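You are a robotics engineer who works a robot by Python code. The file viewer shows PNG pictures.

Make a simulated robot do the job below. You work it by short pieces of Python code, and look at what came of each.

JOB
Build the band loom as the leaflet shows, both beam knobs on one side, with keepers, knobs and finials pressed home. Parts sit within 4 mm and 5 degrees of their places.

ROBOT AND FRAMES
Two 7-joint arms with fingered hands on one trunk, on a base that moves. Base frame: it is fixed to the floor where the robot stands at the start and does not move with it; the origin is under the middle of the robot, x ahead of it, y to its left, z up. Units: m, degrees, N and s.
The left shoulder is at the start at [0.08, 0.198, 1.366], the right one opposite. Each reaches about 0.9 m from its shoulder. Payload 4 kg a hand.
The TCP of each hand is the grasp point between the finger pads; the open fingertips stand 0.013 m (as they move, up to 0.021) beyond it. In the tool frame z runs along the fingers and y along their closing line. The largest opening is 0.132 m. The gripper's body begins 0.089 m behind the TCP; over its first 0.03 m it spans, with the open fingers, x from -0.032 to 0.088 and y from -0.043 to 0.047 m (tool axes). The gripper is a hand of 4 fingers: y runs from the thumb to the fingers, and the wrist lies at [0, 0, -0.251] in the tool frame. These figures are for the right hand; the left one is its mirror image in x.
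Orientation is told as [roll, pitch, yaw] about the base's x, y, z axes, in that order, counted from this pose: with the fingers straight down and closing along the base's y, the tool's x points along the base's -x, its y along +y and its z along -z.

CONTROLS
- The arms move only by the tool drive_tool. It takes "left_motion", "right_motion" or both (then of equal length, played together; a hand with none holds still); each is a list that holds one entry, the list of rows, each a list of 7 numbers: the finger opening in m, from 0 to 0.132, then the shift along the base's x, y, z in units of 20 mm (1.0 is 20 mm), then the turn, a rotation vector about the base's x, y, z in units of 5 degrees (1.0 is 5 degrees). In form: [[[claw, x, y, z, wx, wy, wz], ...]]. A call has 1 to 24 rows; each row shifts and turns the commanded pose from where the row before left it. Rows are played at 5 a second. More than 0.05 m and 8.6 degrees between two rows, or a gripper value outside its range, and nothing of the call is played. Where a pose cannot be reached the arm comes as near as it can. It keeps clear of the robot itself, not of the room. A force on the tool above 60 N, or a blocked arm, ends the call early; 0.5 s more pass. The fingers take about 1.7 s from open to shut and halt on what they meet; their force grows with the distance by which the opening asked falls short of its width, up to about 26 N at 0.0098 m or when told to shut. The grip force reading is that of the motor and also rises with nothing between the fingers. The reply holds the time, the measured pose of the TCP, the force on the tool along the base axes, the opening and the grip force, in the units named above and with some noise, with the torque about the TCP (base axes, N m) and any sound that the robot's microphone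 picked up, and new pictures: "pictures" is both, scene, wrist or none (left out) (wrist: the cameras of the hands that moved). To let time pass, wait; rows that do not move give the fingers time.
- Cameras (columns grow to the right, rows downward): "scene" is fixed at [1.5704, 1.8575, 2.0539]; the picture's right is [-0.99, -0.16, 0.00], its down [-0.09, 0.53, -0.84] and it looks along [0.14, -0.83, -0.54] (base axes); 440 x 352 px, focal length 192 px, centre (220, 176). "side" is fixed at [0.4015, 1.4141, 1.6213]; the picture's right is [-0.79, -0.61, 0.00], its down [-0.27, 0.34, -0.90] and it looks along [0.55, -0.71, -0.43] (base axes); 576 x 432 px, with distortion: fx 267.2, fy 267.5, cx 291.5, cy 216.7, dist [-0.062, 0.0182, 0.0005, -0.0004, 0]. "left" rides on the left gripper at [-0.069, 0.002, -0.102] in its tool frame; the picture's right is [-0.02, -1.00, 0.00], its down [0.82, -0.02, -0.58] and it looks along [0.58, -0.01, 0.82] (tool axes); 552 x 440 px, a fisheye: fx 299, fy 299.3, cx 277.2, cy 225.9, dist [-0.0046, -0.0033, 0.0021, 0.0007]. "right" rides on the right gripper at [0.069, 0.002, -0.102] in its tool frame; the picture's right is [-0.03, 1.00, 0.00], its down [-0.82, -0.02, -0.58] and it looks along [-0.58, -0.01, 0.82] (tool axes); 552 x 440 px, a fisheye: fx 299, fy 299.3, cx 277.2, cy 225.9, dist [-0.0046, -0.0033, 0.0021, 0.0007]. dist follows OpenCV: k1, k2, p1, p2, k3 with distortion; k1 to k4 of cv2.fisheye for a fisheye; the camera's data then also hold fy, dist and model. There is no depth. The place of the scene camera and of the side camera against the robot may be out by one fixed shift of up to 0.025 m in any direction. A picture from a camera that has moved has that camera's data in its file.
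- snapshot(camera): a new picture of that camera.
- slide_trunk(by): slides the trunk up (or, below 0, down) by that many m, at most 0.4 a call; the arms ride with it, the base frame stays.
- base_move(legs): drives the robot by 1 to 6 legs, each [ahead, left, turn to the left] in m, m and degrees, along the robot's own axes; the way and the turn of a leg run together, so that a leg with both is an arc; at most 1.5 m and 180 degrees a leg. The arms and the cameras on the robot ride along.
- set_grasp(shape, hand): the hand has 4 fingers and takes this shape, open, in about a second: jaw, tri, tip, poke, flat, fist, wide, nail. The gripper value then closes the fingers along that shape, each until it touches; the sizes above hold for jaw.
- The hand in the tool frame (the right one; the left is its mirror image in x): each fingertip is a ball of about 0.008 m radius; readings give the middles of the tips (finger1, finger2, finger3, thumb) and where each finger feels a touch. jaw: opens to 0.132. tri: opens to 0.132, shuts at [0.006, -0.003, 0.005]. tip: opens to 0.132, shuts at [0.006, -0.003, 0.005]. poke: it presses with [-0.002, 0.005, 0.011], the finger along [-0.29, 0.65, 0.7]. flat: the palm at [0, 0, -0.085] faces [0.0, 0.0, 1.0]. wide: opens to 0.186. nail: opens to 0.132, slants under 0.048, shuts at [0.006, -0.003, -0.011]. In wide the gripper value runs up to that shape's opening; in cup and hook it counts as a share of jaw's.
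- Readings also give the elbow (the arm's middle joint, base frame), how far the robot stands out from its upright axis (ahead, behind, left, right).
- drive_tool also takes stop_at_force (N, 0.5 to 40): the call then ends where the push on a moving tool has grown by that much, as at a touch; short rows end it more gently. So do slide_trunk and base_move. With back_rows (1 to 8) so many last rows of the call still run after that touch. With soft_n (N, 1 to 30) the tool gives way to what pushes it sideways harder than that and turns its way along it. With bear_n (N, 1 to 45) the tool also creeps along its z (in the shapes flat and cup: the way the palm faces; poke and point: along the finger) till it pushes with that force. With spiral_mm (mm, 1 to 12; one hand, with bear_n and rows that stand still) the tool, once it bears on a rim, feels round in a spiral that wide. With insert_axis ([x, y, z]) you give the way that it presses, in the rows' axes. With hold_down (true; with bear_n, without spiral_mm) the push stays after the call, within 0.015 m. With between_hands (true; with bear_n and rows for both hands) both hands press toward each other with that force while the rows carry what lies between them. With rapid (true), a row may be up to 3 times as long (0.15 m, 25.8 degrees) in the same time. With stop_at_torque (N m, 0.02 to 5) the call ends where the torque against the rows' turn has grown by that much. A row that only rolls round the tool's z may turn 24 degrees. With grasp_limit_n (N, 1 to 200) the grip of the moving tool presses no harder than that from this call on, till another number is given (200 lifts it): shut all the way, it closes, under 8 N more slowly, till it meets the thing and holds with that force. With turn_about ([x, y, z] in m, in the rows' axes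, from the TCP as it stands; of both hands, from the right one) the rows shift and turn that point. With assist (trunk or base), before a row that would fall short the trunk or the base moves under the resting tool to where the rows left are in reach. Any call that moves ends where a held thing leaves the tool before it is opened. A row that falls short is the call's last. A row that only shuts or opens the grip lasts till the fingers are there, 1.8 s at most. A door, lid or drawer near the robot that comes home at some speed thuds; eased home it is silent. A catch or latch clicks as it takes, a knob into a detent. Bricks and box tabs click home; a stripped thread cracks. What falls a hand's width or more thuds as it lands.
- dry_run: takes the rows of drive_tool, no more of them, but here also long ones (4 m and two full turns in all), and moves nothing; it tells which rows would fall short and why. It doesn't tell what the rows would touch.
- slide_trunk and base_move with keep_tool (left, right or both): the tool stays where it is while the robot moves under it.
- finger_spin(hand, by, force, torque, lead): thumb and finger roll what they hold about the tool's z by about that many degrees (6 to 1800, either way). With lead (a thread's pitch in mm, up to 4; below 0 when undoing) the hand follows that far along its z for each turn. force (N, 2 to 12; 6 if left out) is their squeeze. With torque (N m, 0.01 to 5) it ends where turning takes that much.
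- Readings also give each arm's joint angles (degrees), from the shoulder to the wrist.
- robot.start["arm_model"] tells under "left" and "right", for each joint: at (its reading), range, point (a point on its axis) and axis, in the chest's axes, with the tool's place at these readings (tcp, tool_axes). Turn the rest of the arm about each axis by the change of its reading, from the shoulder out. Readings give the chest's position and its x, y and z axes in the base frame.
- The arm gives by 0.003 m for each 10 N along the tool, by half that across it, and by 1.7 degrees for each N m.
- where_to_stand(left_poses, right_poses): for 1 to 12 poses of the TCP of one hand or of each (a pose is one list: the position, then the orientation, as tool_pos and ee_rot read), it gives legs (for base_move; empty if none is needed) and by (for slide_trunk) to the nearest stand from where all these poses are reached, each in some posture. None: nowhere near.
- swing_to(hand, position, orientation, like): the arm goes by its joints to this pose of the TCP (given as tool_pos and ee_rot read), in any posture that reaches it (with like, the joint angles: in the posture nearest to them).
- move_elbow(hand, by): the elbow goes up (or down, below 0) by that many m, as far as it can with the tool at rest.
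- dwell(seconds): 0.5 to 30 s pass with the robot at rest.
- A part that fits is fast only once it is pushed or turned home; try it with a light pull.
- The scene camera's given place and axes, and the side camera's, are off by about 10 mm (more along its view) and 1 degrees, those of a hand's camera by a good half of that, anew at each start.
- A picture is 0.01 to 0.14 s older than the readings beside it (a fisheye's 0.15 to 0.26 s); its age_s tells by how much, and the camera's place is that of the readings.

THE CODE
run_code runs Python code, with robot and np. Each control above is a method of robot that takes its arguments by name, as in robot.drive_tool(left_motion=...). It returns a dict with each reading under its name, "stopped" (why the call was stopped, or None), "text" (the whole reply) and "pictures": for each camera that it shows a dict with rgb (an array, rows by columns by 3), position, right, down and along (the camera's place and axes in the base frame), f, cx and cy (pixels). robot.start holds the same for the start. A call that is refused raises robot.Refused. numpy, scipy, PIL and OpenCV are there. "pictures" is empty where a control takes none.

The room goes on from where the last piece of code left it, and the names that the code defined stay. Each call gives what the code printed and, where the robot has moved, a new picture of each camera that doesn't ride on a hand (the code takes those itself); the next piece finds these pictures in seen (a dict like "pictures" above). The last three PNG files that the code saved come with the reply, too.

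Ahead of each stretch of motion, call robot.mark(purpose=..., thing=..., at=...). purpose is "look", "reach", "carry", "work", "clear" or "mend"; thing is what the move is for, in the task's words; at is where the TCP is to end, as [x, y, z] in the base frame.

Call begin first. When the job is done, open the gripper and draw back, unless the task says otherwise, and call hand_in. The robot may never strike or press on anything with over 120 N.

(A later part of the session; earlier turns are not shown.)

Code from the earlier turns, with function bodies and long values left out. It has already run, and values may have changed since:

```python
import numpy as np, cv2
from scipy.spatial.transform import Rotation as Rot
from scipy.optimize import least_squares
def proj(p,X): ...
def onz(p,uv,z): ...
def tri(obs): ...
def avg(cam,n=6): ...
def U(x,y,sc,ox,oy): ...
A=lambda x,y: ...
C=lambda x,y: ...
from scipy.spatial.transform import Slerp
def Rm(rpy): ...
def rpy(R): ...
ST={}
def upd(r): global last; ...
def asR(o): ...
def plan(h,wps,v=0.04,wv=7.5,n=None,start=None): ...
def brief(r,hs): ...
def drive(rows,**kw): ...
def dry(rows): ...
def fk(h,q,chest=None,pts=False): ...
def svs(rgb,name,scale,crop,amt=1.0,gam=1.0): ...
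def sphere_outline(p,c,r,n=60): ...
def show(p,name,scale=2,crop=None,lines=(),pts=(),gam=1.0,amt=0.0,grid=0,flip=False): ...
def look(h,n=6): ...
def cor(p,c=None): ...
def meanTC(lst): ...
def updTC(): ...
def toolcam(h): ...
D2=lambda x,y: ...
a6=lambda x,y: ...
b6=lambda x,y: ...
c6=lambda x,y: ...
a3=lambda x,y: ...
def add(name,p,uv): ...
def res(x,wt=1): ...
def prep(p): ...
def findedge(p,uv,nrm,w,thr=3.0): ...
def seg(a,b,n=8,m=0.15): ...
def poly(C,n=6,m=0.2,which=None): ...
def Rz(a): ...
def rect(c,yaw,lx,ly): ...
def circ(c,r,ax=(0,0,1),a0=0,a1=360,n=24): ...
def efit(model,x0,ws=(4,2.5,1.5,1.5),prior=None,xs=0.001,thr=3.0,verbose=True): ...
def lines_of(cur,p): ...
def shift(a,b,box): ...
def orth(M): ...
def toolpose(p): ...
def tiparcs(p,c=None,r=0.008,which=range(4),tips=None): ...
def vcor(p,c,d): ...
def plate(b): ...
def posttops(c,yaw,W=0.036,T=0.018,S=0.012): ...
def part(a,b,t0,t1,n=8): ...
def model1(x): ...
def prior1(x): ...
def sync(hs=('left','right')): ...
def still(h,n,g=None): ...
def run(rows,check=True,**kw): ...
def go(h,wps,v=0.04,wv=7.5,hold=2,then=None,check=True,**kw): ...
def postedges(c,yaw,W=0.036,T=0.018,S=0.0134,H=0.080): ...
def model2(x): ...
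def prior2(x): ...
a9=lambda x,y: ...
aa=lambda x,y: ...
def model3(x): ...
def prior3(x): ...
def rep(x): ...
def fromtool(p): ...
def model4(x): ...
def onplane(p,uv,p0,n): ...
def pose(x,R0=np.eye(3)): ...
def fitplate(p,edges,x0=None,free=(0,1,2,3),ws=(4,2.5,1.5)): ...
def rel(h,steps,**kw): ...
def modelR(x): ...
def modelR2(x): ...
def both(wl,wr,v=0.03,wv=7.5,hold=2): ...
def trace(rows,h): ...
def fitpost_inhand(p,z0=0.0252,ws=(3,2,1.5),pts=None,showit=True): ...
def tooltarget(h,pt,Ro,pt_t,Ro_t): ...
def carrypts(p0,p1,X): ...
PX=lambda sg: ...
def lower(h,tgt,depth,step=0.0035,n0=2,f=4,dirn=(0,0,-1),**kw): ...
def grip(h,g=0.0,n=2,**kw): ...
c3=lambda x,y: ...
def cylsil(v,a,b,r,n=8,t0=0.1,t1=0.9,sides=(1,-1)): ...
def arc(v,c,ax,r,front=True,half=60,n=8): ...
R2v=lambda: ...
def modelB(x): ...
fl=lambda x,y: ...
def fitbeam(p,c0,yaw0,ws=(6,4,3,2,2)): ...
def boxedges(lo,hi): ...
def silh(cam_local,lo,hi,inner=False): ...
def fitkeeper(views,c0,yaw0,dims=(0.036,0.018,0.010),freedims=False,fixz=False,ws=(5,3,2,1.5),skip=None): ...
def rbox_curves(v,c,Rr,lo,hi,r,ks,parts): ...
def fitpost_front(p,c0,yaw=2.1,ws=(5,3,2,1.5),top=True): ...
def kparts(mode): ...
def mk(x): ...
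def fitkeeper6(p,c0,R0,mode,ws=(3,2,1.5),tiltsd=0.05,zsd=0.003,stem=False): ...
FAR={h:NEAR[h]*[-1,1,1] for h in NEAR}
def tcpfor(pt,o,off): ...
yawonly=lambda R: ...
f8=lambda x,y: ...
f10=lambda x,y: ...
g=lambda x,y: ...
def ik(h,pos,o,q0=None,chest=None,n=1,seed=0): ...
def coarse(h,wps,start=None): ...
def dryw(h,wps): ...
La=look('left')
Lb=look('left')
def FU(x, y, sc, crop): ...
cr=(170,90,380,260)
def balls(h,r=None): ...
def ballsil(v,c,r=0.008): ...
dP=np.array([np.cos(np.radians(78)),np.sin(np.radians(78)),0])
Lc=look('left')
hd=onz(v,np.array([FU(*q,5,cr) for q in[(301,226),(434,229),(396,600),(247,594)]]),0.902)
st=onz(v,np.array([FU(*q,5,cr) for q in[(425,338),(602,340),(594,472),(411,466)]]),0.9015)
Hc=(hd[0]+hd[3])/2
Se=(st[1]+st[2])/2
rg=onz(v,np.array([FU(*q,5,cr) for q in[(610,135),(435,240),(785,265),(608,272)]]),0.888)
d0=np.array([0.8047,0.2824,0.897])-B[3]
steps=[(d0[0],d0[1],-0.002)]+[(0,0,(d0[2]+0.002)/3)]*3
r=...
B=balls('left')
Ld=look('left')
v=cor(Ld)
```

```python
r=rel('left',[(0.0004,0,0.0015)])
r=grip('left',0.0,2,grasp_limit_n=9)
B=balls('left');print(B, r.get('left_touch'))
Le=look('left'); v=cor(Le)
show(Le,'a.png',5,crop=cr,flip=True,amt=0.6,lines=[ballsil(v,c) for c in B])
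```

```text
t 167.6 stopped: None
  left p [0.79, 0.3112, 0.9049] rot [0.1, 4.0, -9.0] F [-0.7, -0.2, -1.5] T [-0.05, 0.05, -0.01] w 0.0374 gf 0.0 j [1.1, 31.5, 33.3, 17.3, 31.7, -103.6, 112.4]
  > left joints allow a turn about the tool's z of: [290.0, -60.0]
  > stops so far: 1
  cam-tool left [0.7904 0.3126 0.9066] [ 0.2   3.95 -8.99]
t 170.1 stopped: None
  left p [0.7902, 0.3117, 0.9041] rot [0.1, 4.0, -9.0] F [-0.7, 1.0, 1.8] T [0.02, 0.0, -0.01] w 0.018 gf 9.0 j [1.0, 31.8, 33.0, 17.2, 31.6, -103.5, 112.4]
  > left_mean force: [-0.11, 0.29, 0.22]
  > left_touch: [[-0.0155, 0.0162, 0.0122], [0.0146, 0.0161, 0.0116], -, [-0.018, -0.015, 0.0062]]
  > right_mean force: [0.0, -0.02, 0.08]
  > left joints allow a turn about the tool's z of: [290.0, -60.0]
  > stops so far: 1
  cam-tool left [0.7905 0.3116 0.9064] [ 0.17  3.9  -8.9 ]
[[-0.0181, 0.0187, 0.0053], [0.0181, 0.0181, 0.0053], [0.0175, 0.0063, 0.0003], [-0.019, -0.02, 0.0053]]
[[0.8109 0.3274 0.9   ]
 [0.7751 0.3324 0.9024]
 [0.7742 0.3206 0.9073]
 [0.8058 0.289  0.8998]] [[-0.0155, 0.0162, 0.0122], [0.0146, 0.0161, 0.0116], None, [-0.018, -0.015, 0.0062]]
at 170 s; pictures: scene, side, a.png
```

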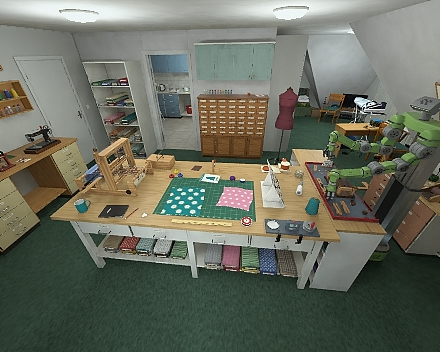

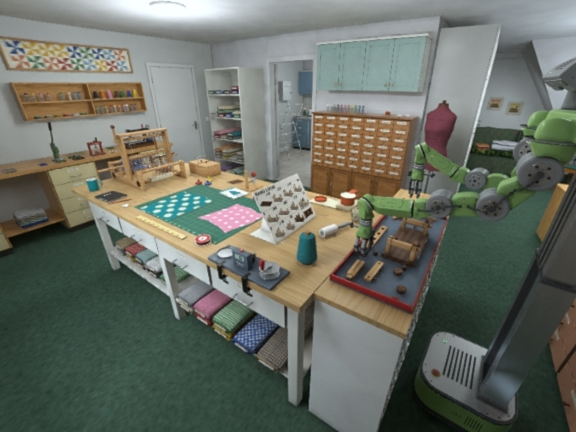

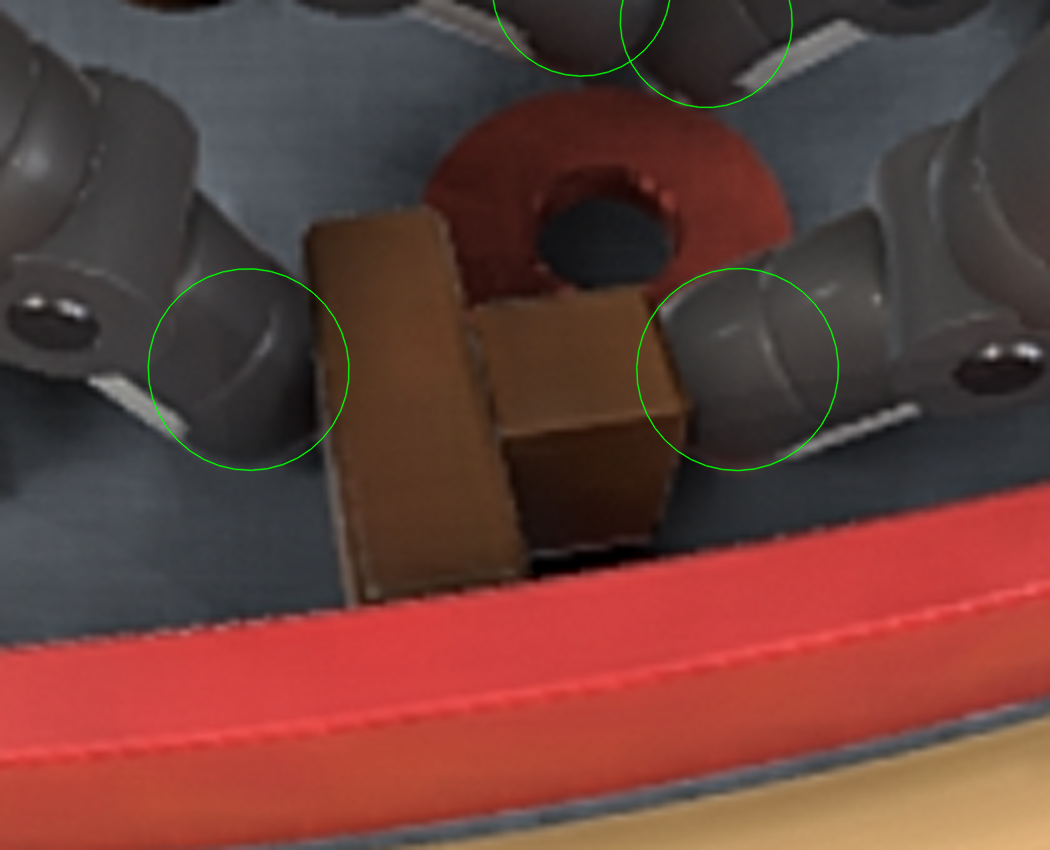

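```python
def pnp(v,X,uv,c0,R0):
    f=lambda x:(proj(v,np.array(X)@(Rot.from_rotvec(x[3:]).as_matrix()@R0).T+x[:3])-uv).ravel()
    so=least_squares(f,np.r_[c0,0,0,0],x_scale=[.001]*3+[.02]*3);Rk=Rot.from_rotvec(so.x[3:]).as_matrix()@R0
    print('c',so.x[:3],'rms',np.sqrt(np.mean(so.fun**2)).round(2));print(Rk.round(3));return so.x[:3],Rk
# keeper frame: x thickness (up), y long, z = head top direction
R0k=np.c_[[0,0,1],[1,0,0],[0,1,0]]; R0k=np.c_[[0,0,1],[-1,0,0],[0,-1,0]].astype(float); print(np.linalg.det(R0k))
X=[[.009,.018,0],[.009,.018,-.012],[.009,-.018,-.012],[.009,-.018,0],[.0085,.006,-.012],[.0085,.006,-.027],[.0085,-.006,-.027],[.0085,-.006,-.012],[-.0085,-.006,-.027]]
for P,q in [(Le,[(302,220),(443,204),(530,575),(355,604),(470,312),(648,288),(689,410),(502,435),(656,541)]),(Ld,[(313,155),(452,159),(420,560),(256,556),(447,270),(636,277),(638,413),(434,409),(622,518)]),(Lb,[(316,280),(441,282),(404,642),(262,638),(432,390),(592,395),(590,520),(420,515),(582,600)])]:
    vv=cor(P);c,Rk=pnp(vv,X,np.array([FU(*a,5,cr) for a in q]),[0.806,0.292,0.893],R0k)
    tp_,Rt=toolpose(P);print('tool z',tp_[2],'in tool',(c-tp_)@Rt)
for P in (La,Lb,Lc,Ld,Le): print(P['position'])
```

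```text
1.0
c [0.8125 0.2945 0.8961] rms 0.8
[[-0.114 -0.992  0.058]
 [ 0.076 -0.067 -0.995]
 [ 0.991 -0.109  0.083]]
tool z 0.9064235803930277 in tool [-0.025  -0.0135  0.0086]
c [0.8056 0.2916 0.8938] rms 0.72
[[ 0.005 -0.986 -0.166]
 [-0.025  0.166 -0.986]
 [ 1.     0.009 -0.023]]
tool z 0.9046103901248955 in tool [-0.019  -0.0164  0.0094]
c [0.8019 0.2787 0.8911] rms 0.63
[[ 0.006 -0.983 -0.185]
 [-0.022  0.185 -0.983]
 [ 1.     0.01  -0.021]]
tool z 0.92254694309891 in tool [-0.0187 -0.0188  0.0302]
[0.8703 0.289  1.0375]
[0.8637 0.2895 1.0199]
[0.8662 0.3037 1.0114]
[0.8652 0.3006 1.002 ]
[0.8656 0.3016 1.0039]
at 170 s; pictures: none, as the robot has not moved
```

```python
robot.mark(purpose="mend",thing="fallen keeper",at=[0.787,0.30,0.945])
r=rel('left',[(0,0,0.004),(0,0,0.006),(-0.001,-0.001,0.009),(-0.001,-0.003,0.011),(-0.001,-0.006,0.01),(0,0,0),(0,0,0)])
B=balls('left');print(r['left_fingertips'], r.get('left_touch'))
Lf=look('left'); v=cor(Lf)
show(Lf,'a.png',5,crop=cr,flip=True,amt=0.6,lines=[ballsil(v,c) for c in B])
show(Lf,'b.png',2,flip=True,amt=0.6)
```

```text
t 171.6 stopped: None
  left p [0.7864, 0.3001, 0.9454] rot [0.2, 4.1, -8.9] F [0.0, -0.5, -1.0] T [-0.01, 0.02, -0.04] w 0.018 gf 9.2 j [0.0, 26.6, 44.2, 16.8, 35.5, -111.4, 117.2]
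  > left_mean force: [0.11, -0.73, -0.07]
  > left_touch: [[-0.0156, 0.0166, 0.0091], [0.0162, 0.0144, 0.009], -, [-0.0171, -0.0147, 0.005]]
  > right_mean force: [0.23, 0.01, -0.22]
  > left joints allow a turn about the tool's z of: [300.0, -60.0]
  > stops so far: 1
  cam-tool left [0.7865 0.3019 0.9464] [ 0.17  3.96 -8.95]
[[-0.0181, 0.0187, 0.0053], [0.018, 0.0168, 0.0038], [0.0175, 0.0063, 0.0003], [-0.019, -0.02, 0.0053]] [[-0.0156, 0.0166, 0.0091], [0.0162, 0.0144, 0.009], None, [-0.0171, -0.0147, 0.005]]
at 172 s; pictures: scene, side, a.png, b.png
```

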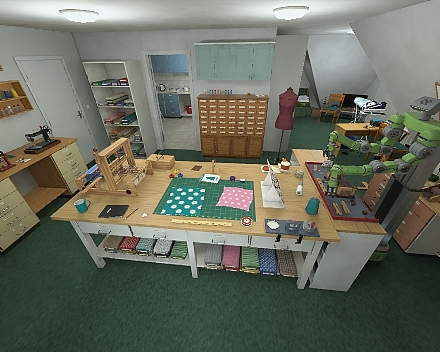

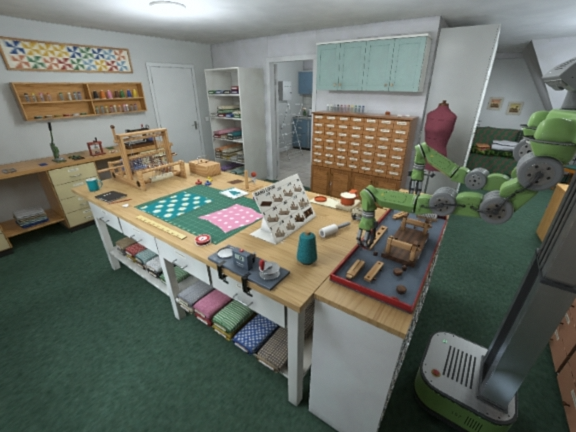

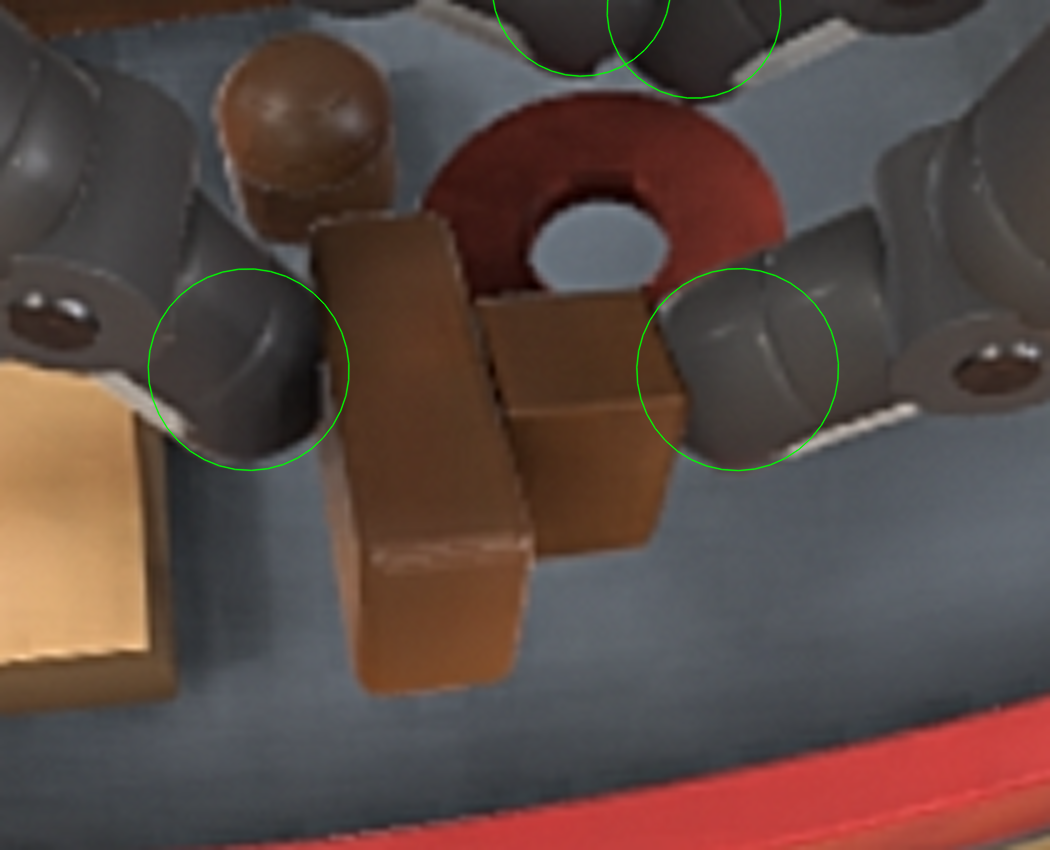

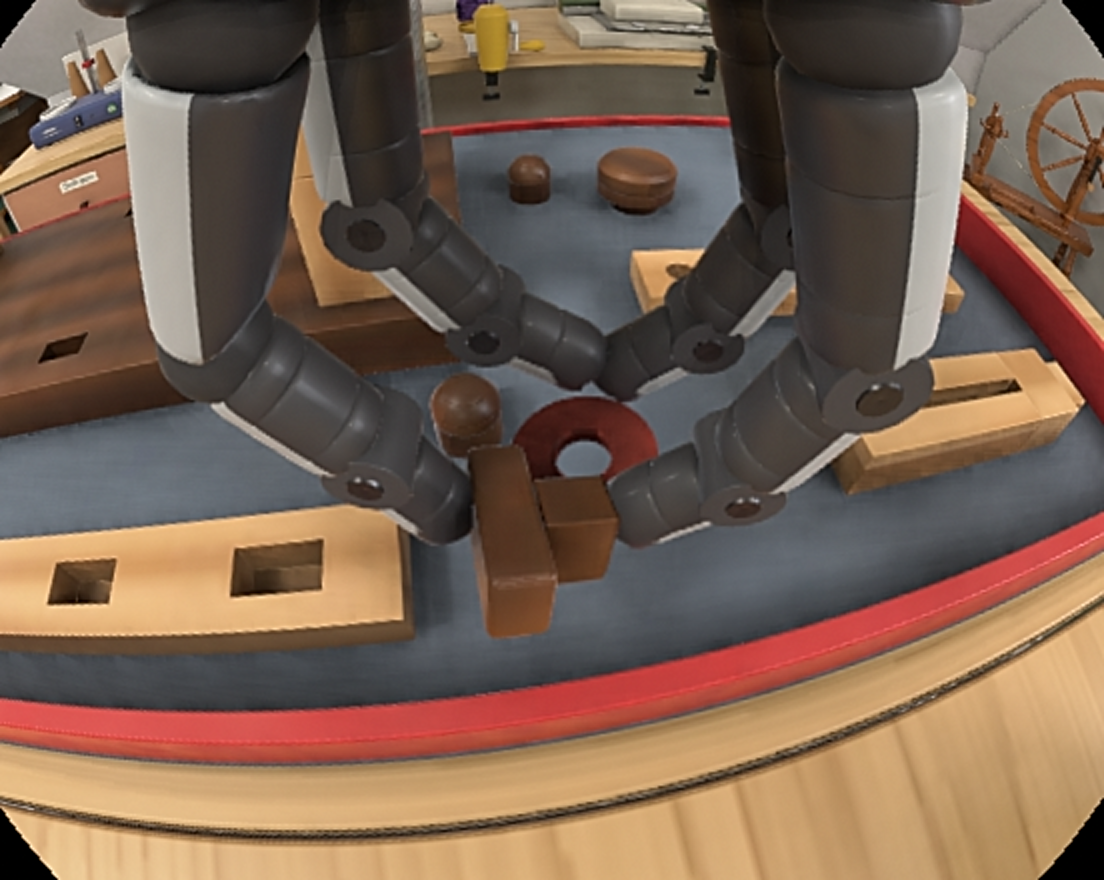

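```python
q=[(310,222),(447,206),(534,540),(368,548),(478,298),(645,289),(686,400),(508,412),(649,546)]
ck,Rk=pnp(v,X+[[-.009,-.018,-.012],[-.009,-.018,0]],np.array([FU(*a,5,cr) for a in q+[(512,683),(358,697)]]),[0.806,0.292,0.933],R0k)
tp_,Rt=toolpose(Lf);print('in tool',(ck-tp_)@Rt)
def circ3(c,n,r,a0=0,a1=360,N=40):
    n=np.array(n,float)/np.linalg.norm(n);a=np.array([1,0,0.]) if abs(n[0])<0.8 else np.array([0,0,1.]);a=a-n*(a@n);a/=np.linalg.norm(a);b=np.cross(n,a);t=np.radians(np.linspace(a0,a1,N))
    return np.array(c)+r*(np.cos(t)[:,None]*a+np.sin(t)[:,None]*b)
po=np.array([FU(*a,5,cr) for a in[(424,205),(455,152),(510,111),(600,91),(690,107),(755,157),(784,225)]])
pi_=np.array([FU(*a,5,cr) for a in[(527,240),(545,197),(600,172),(655,195),(675,245)]])
def fitring(v,po,pi_,c0,ro=0.017,ri=0.0066):
    def f(x):
        n=np.array([x[3],x[4],1.]);n/=np.linalg.norm(n);o=[]
        for P,r in((po,ro),(pi_,ri)):
            Q=onplane(v,P,x[:3],n);o.append((np.linalg.norm(Q-x[:3],axis=1)-r)*2500)
        return np.r_[np.concatenate(o),x[3:5]*1.0]
    so=least_squares(f,np.r_[c0,0,0],x_scale=[.001]*3+[.02]*2);print(so.x,np.abs(so.fun).max());return so.x
xr=fitring(v,po,pi_,[0.786,0.315,0.934]);print('ring in tool',(xr[:3]-tp_)@Rt)
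show(Lf,'a.png',4,crop=(150,80,400,280),flip=True,amt=0.6,lines=[proj(v,circ3([0.786,0.325,0.884],[0,0,1],0.017)),proj(v,circ3(xr[:3],[xr[3],xr[4],1],0.017))])
Rq2=look('right');show(Rq2,'b.png',8,crop=(470,220,552,310),flip=True,amt=0.8)
```

```text
(c, r, ax=(0, 0, 1), a0=0, a1=360, n=24)
c [0.807  0.285  0.9357] rms 0.95
[[-0.228 -0.973  0.044]
 [ 0.14  -0.078 -0.987]
 [ 0.964 -0.218  0.153]]
in tool [-0.0236 -0.0135  0.0091]
[ 0.785   0.311   0.9304  0.0257 -0.0758] 0.8230221122341899
ring in tool [0.0017 0.0087 0.0162]
at 172 s; pictures: a.png, b.png
```

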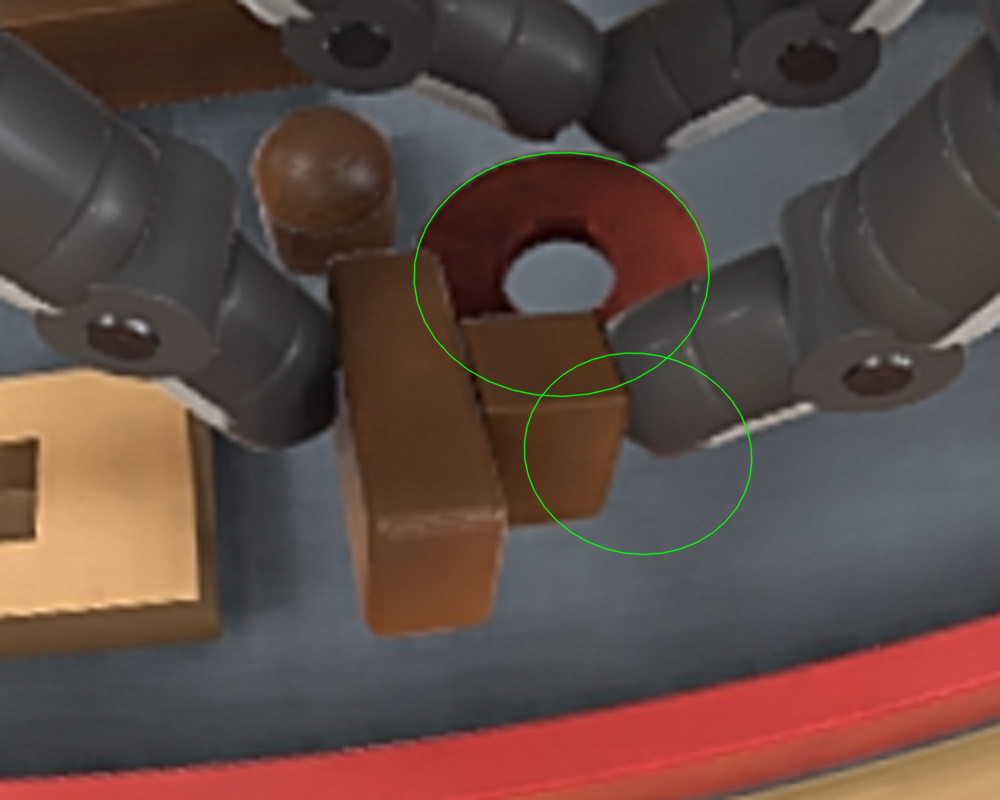

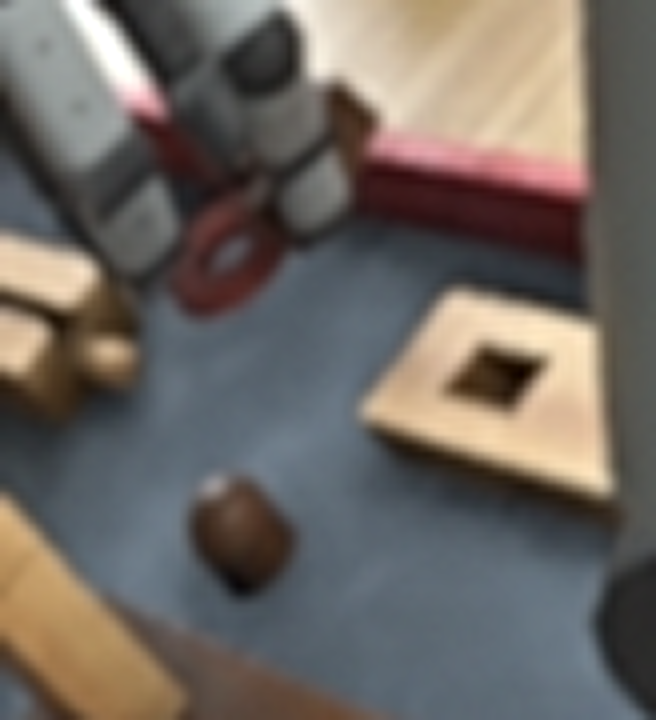

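```python
def chain(Hp,az,pit,zs=0.913):
    d=np.array([np.cos(np.radians(az)),np.sin(np.radians(az)),0])
    n=np.array([-0.11,0.04,1]);n/=np.linalg.norm(n);ax=np.cross(n,[0,0,1]);Dl=Rot.from_rotvec(ax/np.linalg.norm(ax)*np.arccos(n[2])).as_matrix()
    sd_=Dl@(-Rk[:,2]);D=Rz(az-np.degrees(np.arctan2(sd_[1],sd_[0])))@Dl
    Rs=D@ST['left']['R'];ps=np.r_[Hp,zs+0.0125]+D@(ST['left']['p']-ck)
    og=[0,pit,az];pg=tcpfor(np.r_[Hp,zs+0.0105]+d*0.005,og,FAR['left'])
    oi=[0,pit+90,2];pi=tcpfor([0.6897,0.2515,0.998],oi,FAR['left'])
    w=[([0.76,0.24,0.975],[0,4,-25]),([0.73,0.16,0.985],[0,2,-65]),(ps+[0,0,0.03],rpy(Rs)),(ps,rpy(Rs)),(ps+[0,0,0.04],rpy(Rs)),(pg+[-0.01,0,0.06],[0,pit/2,az-45]),(pg+[-0.015,0,0.025],og),(pg,og),(pg+[0,0,0.06],og),(pi+[0,-0.05,0.05],[0,pit+60,2]),(pi+[0,0,0.03],oi),(pi,oi)]
    return w,ps,Rs
for Hp,az,pit in [((0.655,0.105),2,-70),((0.655,0.105),-15,-70),((0.655,0.105),2,-62),((0.655,0.105),-15,-62)]:
    w,ps,Rs=chain(Hp,az,pit);print(Hp,az,pit,ps,rpy(Rs).round(1),dryw('left',w)[:330])
```

```text
(0.655, 0.105) 2 -70 [0.6719 0.1238 0.9391] [   1.5   10.5 -100.2] left hand would fall short: row 7, 8, 9 (row 7: joint 7 at its end (1 is at the shoulder); short by 0.003 m and 5.0 degrees; another posture of the arm reaches the last pose; with assist the robot looks for a place from which the rows are in reach)
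(0.655, 0.105) -15 -70 [0.6766 0.118  0.9391] [   1.5   10.5 -117.2] every row is in reach
(0.655, 0.105) 2 -62 [0.6719 0.1238 0.9391] [   1.5   10.5 -100.2] every row is in reach
(0.655, 0.105) -15 -62 [0.6766 0.118  0.9391] [   1.5   10.5 -117.2] every row is in reach
at 172 s; pictures: scene, side
```

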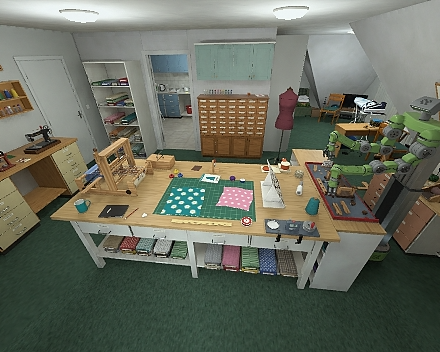

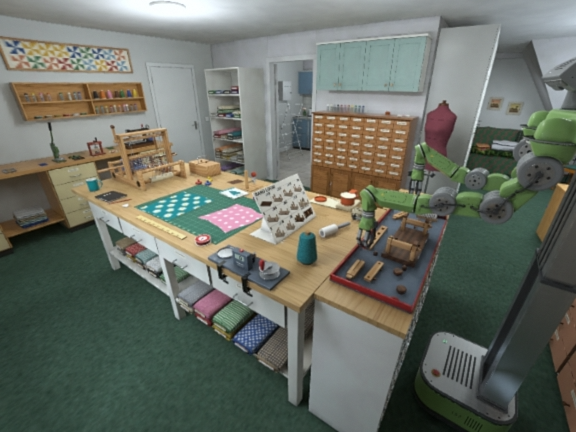

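```python
def handsph(h,g):
    hh=max(g,0)/2+0.008;S=[]
    for sx in(-0.018,0.018):
        for sy in(-1,1):
            kn=0.045+0.62*hh if hh<0.05 else 0.076
            P=[(hh,0.0047,0.0085),(hh+0.015,-0.0105,0.010),(kn,-0.040,0.0125),(0.036,-0.095,0.016)]
            for a,b in zip(P[:-1],P[1:]):
                for t in np.linspace(0,1,4):
                    q=np.array(a)*(1-t)+np.array(b)*t;S.append([sx,sy*q[0],q[1],q[2]])
    m=1 if h=='right' else -1
    for x in np.linspace(-0.020,0.076,7):
        for y in(-0.035,0,0.035):
            for z in(-0.101,-0.125): S.append([m*x,y,z,0.013])
    for z in np.linspace(-0.15,-0.25,5): S.append([0,0,z,0.05])
    return np.array(S)
def box(c,size,yaw=0): return ('b',np.array(c,float),np.array(size)/2,Rz(yaw))
def cyl(c,ax,r,L): return ('c',np.array(c,float),np.array(ax,float)/np.linalg.norm(ax),r,L/2)
def sdist(o,P):
    if o[0]=='b':
        q=np.abs((P-o[1])@o[3])-o[2];return np.linalg.norm(np.maximum(q,0),axis=1)+np.minimum(q.max(1),0)
    d=P-o[1];a=d@o[2];q=np.c_[np.linalg.norm(d-a[:,None]*o[2],axis=1)-o[3],np.abs(a)-o[4]];return np.linalg.norm(np.maximum(q,0),axis=1)+np.minimum(q.max(1),0)
ux=Rz(2.1)[:,0];uy=Rz(2.1)[:,1]
ENV={'floor':box([0.67,0.11,0.834],[0.5,1.2,0.1]),'plate':box([0.6365,0.1085,0.898],[0.16,0.35,0.03],2.1),'rack':box([0.7955,0.12,0.894],[0.036,0.288,0.02],2.8),
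 'NL':box([0.5735,0.246,0.958],[0.018,0.036,0.09],2.1),'FL':box([0.6895,0.251,0.952],[0.018,0.036,0.078],2.1),'NR':box([0.5835,-0.0345,0.958],[0.018,0.036,0.09],2.1),'FR':box([0.699,-0.03,0.958],[0.018,0.036,0.09],2.1),
 'beamL':cyl([0.6315,0.2485,0.969],ux,0.016,0.097),'beamR':cyl([0.6412,-0.0322,0.969],ux,0.016,0.097),'axL':cyl([0.555,0.2453,0.969],ux,0.006,0.018),'axR':cyl([0.564,-0.035,0.969],ux,0.006,0.018),
 'rimfar':box([0.849,0.11,0.897],[0.012,0.95,0.027],2.1),'rimleft':box([0.66,0.574,0.897],[0.36,0.012,0.027],2.1)}
def clear(h,rows,skip=(),start=None,extra=None,top=4):
    p,R=start if start else (ST[h]['p'].copy(),ST[h]['R'].copy());best={}
    for i,w in enumerate(rows):
        for k in range(2):
            p=p+np.array(w[1:4])*0.01;R=Rot.from_rotvec(np.radians(np.array(w[4:7])*2.5)).as_matrix()@R
            S=handsph(h,w[0])
            if extra is not None: S=np.r_[S,extra]
            P=S[:,:3]@R.T+p
            for n,o in ENV.items():
                if n in skip: continue
                d=sdist(o,P)-S[:,3];j=d.argmin()
                if n not in best or d[j]<best[n][0]: best[n]=(d[j],i,S[j,:3].round(3).tolist())
    for n,b in sorted(best.items(),key=lambda t:t[1][0])[:top]: print('   clear',n,round(b[0]*1000,1),'mm row',b[1],b[2])
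w,ps,Rs=chain((0.655,0.105),-10,-66);print(ps,rpy(Rs),dryw('left',w)[:300])
wp=[([0.785,0.25,0.962],[0,4,-20]),([0.76,0.165,0.97],[0,6,-58]),(ps+[0.012,0.003,0.028],rpy(Rs)+[0,0,8]),(ps+[0,0,0.007],Rs)]
rows=plan('left',wp,v=0.022,wv=6);print(len(rows));clear('left',[[0.024]+x[1:] for x in rows]);print(dry({'left':rows}))
```

```text
[0.6754 0.1199 0.9391] [   1.4699   10.5106 -112.1745] every row is in reach
22
   clear plate 16.2 mm row 21 [-0.018, -0.02, 0.005]
   clear rack 31.0 mm row 0 [-0.018, -0.02, 0.005]
   clear rimfar 34.3 mm row 0 [-0.018, 0.02, 0.005]
   clear FR 35.5 mm row 21 [-0.076, 0.035, -0.101]
every row is in reach
at 172 s; pictures: scene, side
```

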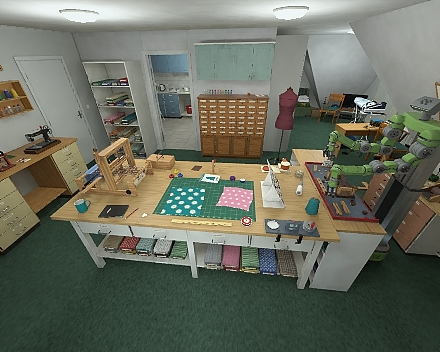

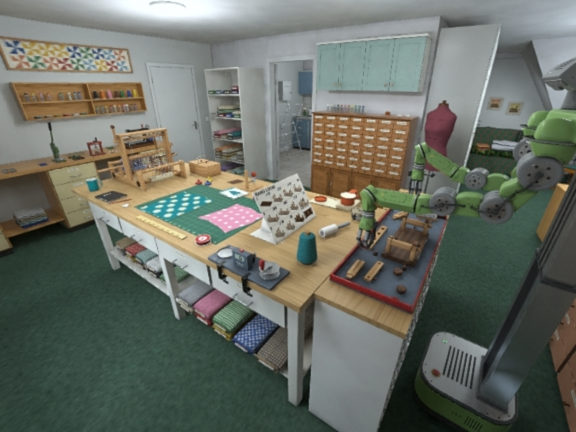

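```python
robot.mark(purpose="mend",thing="fallen keeper",at=ps.tolist())
r=run({'left':rows+still('left',2)})
print(r['left_fingertips'], r.get('left_touch'))
Lg=look('left'); v=cor(Lg)
show(Lg,'a.png',5,crop=cr,flip=True,amt=0.6)
show(Lg,'b.png',2,flip=True,amt=0.6)
```

```text
t 177.3 stopped: None
  left p [0.6767, 0.1199, 0.9454] rot [1.2, 10.5, -112.4] F [-0.1, -0.7, 0.5] T [0.02, 0.0, 0.02] w 0.0187 gf 8.9 j [-28.7, -3.5, 59.8, 42.3, 31.1, -121.9, 46.5]
  > left_mean force: [0.1, -0.12, -0.19]
  > left_touch: [[-0.0194, 0.0139, 0.0037], -, -, [-0.018, -0.0148, 0.0049]]
  > right_mean force: [0.14, 0.37, 0.09]
  > left joints allow a turn about the tool's z of: [220.0, -130.0]
  > stops so far: 1
  cam-tool left [0.6764 0.12   0.9464] [   1.16   10.58 -112.3 ]
[[-0.0181, 0.0187, 0.0053], [0.0182, 0.0154, 0.004], [0.0183, 0.005, 0.0008], [-0.02, -0.019, 0.0049]] [[-0.0194, 0.0139, 0.0037], None, None, [-0.018, -0.0148, 0.0049]]
at 177 s; pictures: scene, side, a.png, b.png
```

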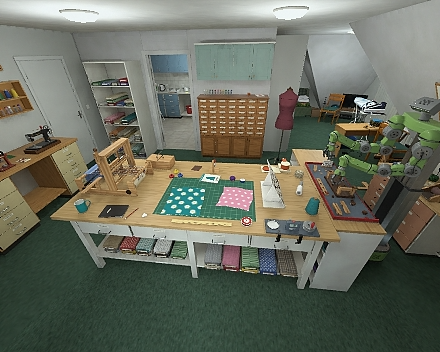

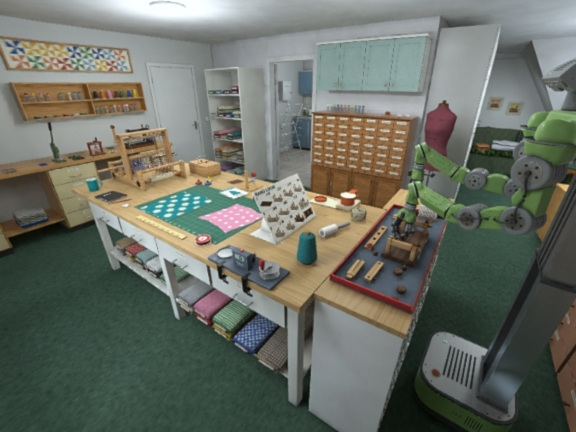

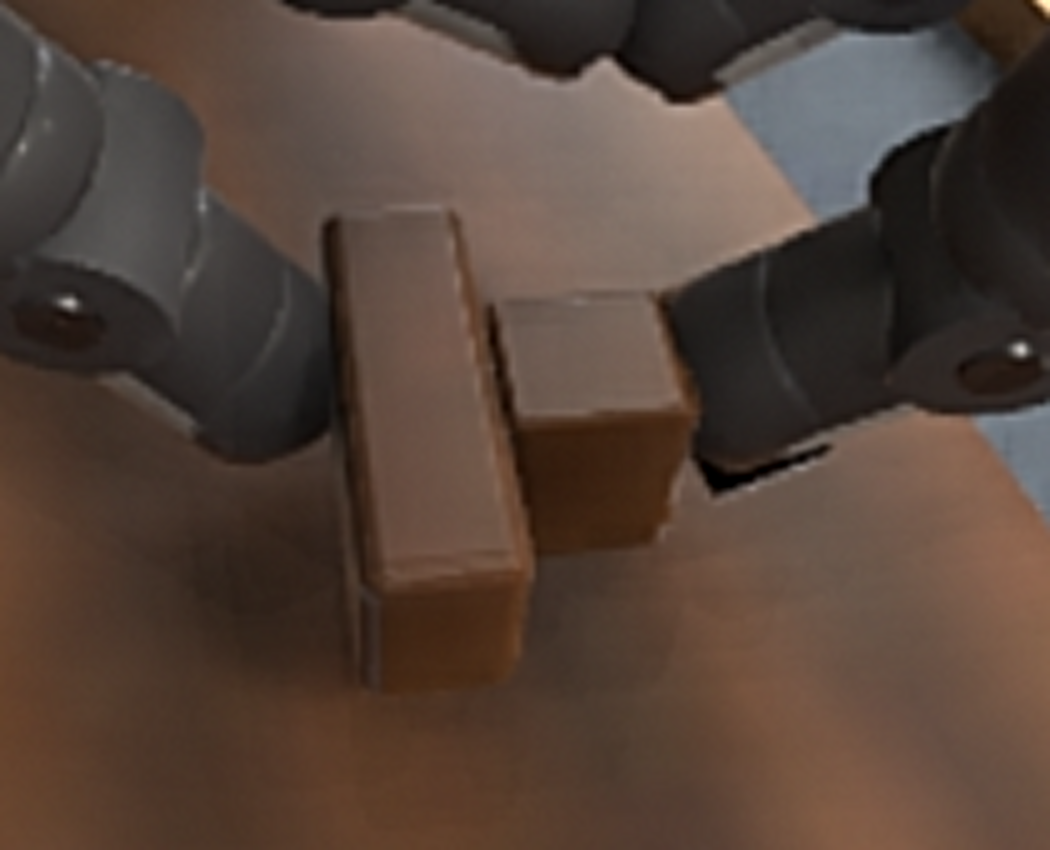

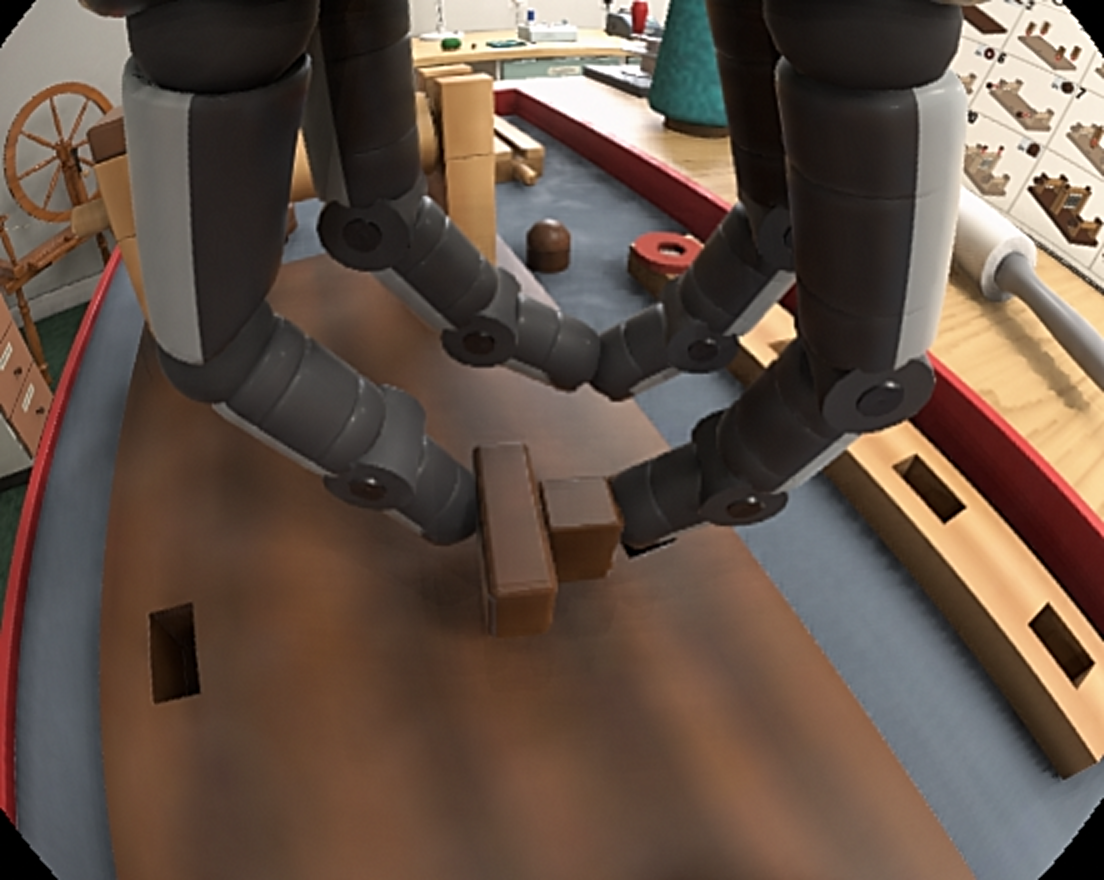

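```python
print('ring approx',onz(v,np.array([fl(671,249)]),0.9075))
r=rel('left',[(0,0,-0.003)]*4,stop_at_force=3.5)
print(r['left_fingertips'], r.get('left_touch'))
Lh=look('left'); v=cor(Lh)
show(Lh,'a.png',5,crop=cr,flip=True,amt=0.6)
```

```text
ring approx [[0.7869 0.2444 0.9075]]
t 178.4 stopped: None
  left p [0.6753, 0.1185, 0.9335] rot [1.2, 10.5, -112.4] F [0.0, 0.5, 1.2] T [-0.02, 0.01, -0.01] w 0.0187 gf 9.3 j [-28.8, -3.3, 58.2, 42.3, 30.0, -119.7, 45.6]
  > left_touch: [[-0.0195, 0.0128, 0.004], -, -, [-0.0179, -0.0142, 0.0048]]
  > left joints allow a turn about the tool's z of: [220.0, -130.0]
  > stops so far: 1
  cam-tool left [0.6753 0.1195 0.9355] [   1.18   10.72 -112.4 ]
[[-0.0181, 0.0187, 0.0053], [0.0182, 0.0154, 0.004], [0.0183, 0.005, 0.0008], [-0.02, -0.019, 0.0049]] [[-0.0195, 0.0128, 0.004], None, None, [-0.0179, -0.0142, 0.0048]]
at 178 s; pictures: scene, side, a.png
```

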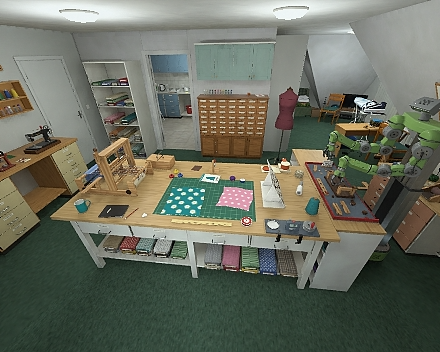

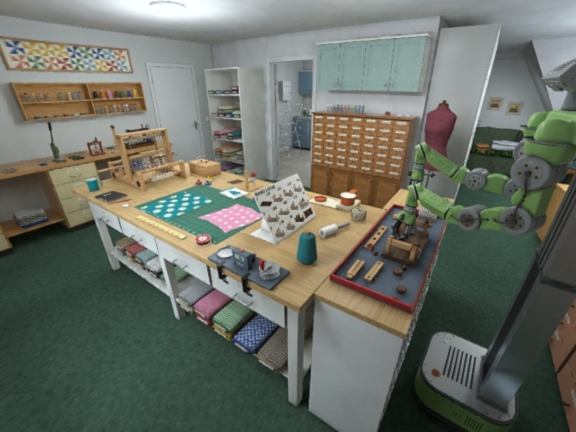

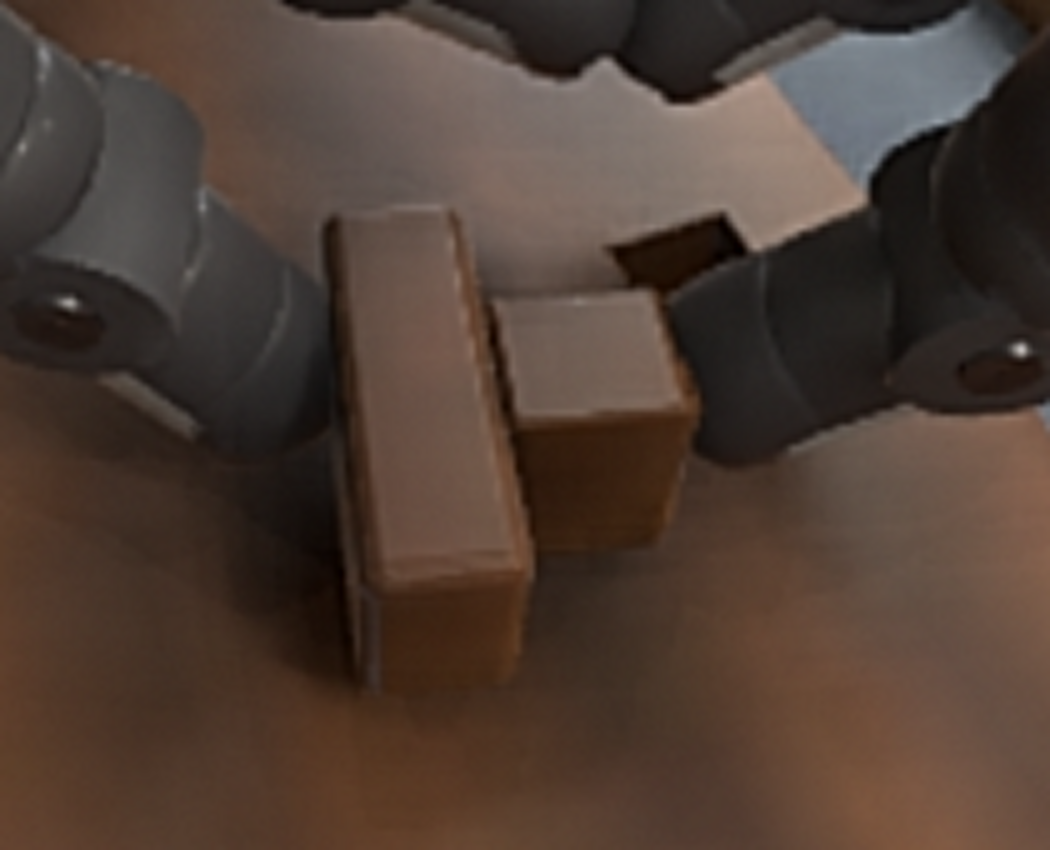

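```python
r=run({'left':still('left',1,0.040)+[[0.042,0,0,0.5,0,0,0],[0.044,0,0,0.75,0,0,0],[0.046,0,0,0.5,0,0,0]]+still('left',2,0.046)},check=False)
Li=look('left'); v=cor(Li)
show(Li,'a.png',5,crop=cr,flip=True,amt=0.6)
```

```text
t 180.7 stopped: None
  left p [0.6749, 0.1189, 0.9692] rot [1.2, 10.5, -112.4] F [0.1, -0.7, -0.4] T [0.0, 0.01, 0.02] w 0.0464 gf 0.0 j [-28.7, -4.5, 63.1, 43.4, 34.3, -127.3, 49.1]
  > left_mean force: [-0.33, -0.17, 0.04]
  > right_mean force: [-0.07, 0.21, 0.15]
  > left joints allow a turn about the tool's z of: [230.0, -130.0]
  > stops so far: 1
  cam-tool left [0.6761 0.1196 0.9701] [   1.24   10.53 -112.29]
at 181 s; pictures: scene, side, a.png
```

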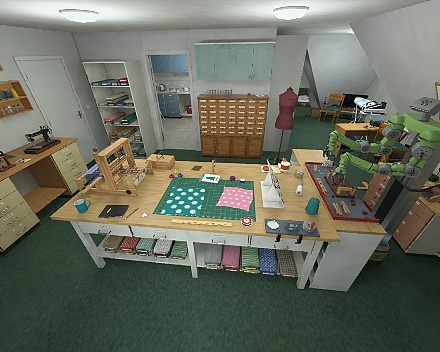

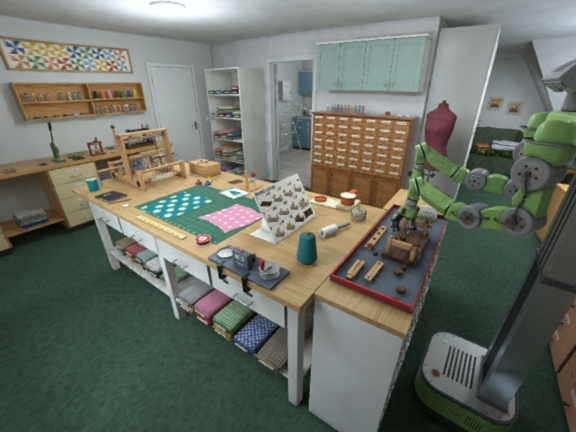

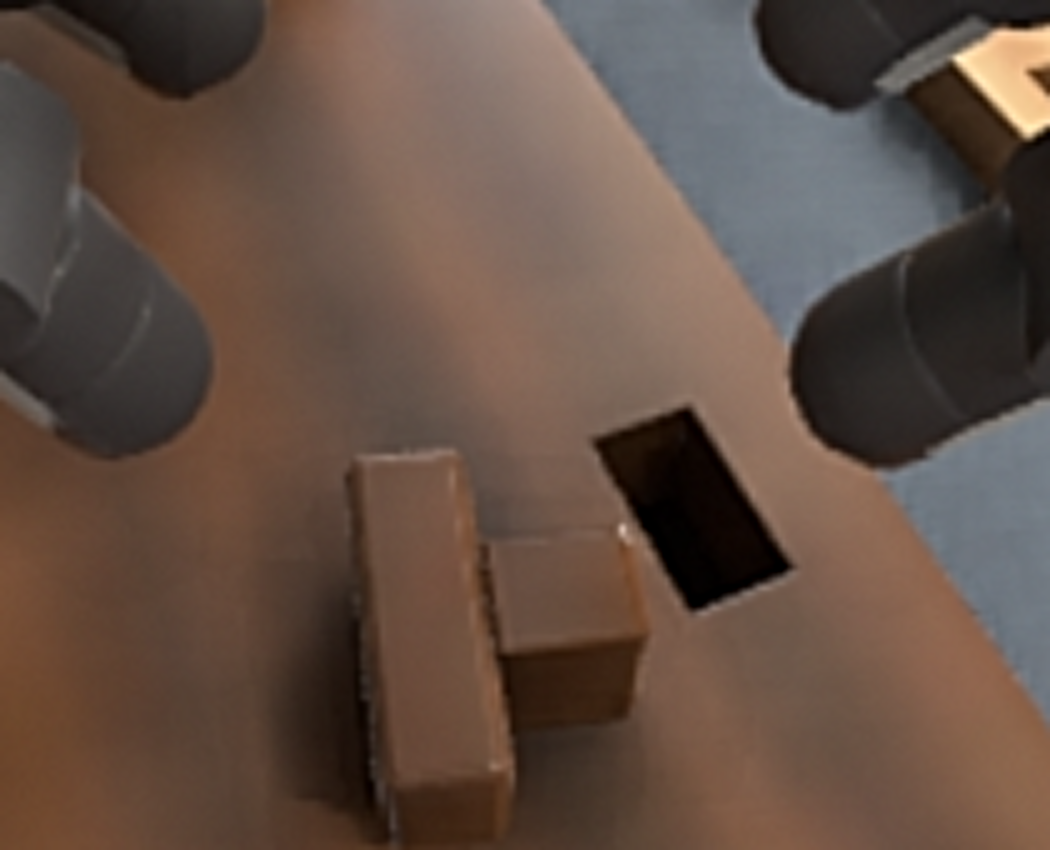

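```python
print('mortise',onz(v,np.array([FU(*a,5,cr) for a in[(591,440),(692,405),(794,567),(696,613)]]),0.913))
R0k=np.c_[[0,0,1],[0,1,0],[-1,0,0]].astype(float);print(np.linalg.det(R0k))
q=[(350,457),(463,449),(515,775),(386,781),(486,542),(628,526),(651,636),(503,653),(631,718)]
ck,Rk=pnp(v,X,np.array([FU(*a,5,cr) for a in q]),[0.655,0.105,0.922],R0k)
hd=onz(v,np.array([FU(*a,5,cr) for a in q[:8]]),0.931);print(hd)
azk=np.degrees(np.arctan2(*(hd[0]+hd[1]-hd[2]-hd[3])[[1,0]]))-90;print(azk,hd[:4].mean(0))
```

```text
mortise [[0.6903 0.1257 0.913 ]
 [0.7035 0.1261 0.913 ]
 [0.7044 0.1015 0.913 ]
 [0.6918 0.1004 0.913 ]]
1.0
c [0.6566 0.1048 0.9199] rms 0.76
[[ 0.038  0.219 -0.975]
 [-0.005  0.976  0.219]
 [ 0.999 -0.003  0.038]]
[[0.6607 0.1206 0.931 ]
 [0.6717 0.1177 0.931 ]
 [0.6637 0.0831 0.931 ]
 [0.653  0.0863 0.931 ]
 [0.67   0.1067 0.931 ]
 [0.6834 0.1035 0.931 ]
 [0.6805 0.0916 0.931 ]
 [0.6671 0.0949 0.931 ]]
-12.823345550212323 [0.6623 0.1019 0.931 ]
at 181 s; pictures: none, as the robot has not moved
```

```python
az=-12.8;d=np.array([np.cos(np.radians(az)),np.sin(np.radians(az)),0]);og=[0,-66,az]
pg=tcpfor(np.array([0.6623,0.1019,0.9235])-d*0.001,og,FAR['left']);print(pg)
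ENV['keeper']=box([0.6695,0.1003,0.922],[0.027,0.036,0.018],az)
Rmid=Slerp([0,1],Rot.from_matrix([ST['left']['R'],asR(og)]))(0.5).as_matrix()
wp=[(pg+[0.012,0.008,0.052],Rmid,0.05),(pg+[-0.008,0.002,0.022],og,0.052)]
rows=plan('left',wp,v=0.03,wv=7.5);print(len(rows),rpy(Rmid));clear('left',rows);print(dry({'left':rows})[:400])
rows2=plan('left',[(pg,og,0.052)],start=(wp[-1][0],asR(og),0.052));clear('left',rows2,start=(wp[-1][0],asR(og)))
oi=[0,24,2.1];pi=tcpfor([0.6897,0.2515,0.998],oi,FAR['left'])
print(dryw('left',[(w[0],rpy(asR(w[1]))) for w in wp]+[(pg,og),(pg+[0,0,0.06],og),(pi+[0,-0.05,0.05],[0,-10,0]),(pi+[0,0,0.03],oi),(pi,oi)])[:400])
```

```text
[0.6643 0.1015 0.9419]
19 [ 21.1999 -26.4288 -72.1862]
   clear keeper 13.2 mm row 18 [0.018, -0.034, 0.005]
   clear plate 24.0 mm row 18 [0.018, -0.034, 0.005]
   clear beamL 40.7 mm row 17 [0.018, 0.066, -0.04]
   clear NL 43.0 mm row 16 [0.02, 0.035, -0.125]
every row is in reach
   clear plate 2.0 mm row 1 [0.018, -0.034, 0.005]
   clear keeper 7.5 mm row 1 [0.018, 0.034, 0.005]
   clear floor 31.0 mm row 1 [0.018, -0.034, 0.005]
   clear beamL 43.6 mm row 0 [0.018, 0.066, -0.04]
every row is in reach
at 181 s; pictures: scene, side
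```

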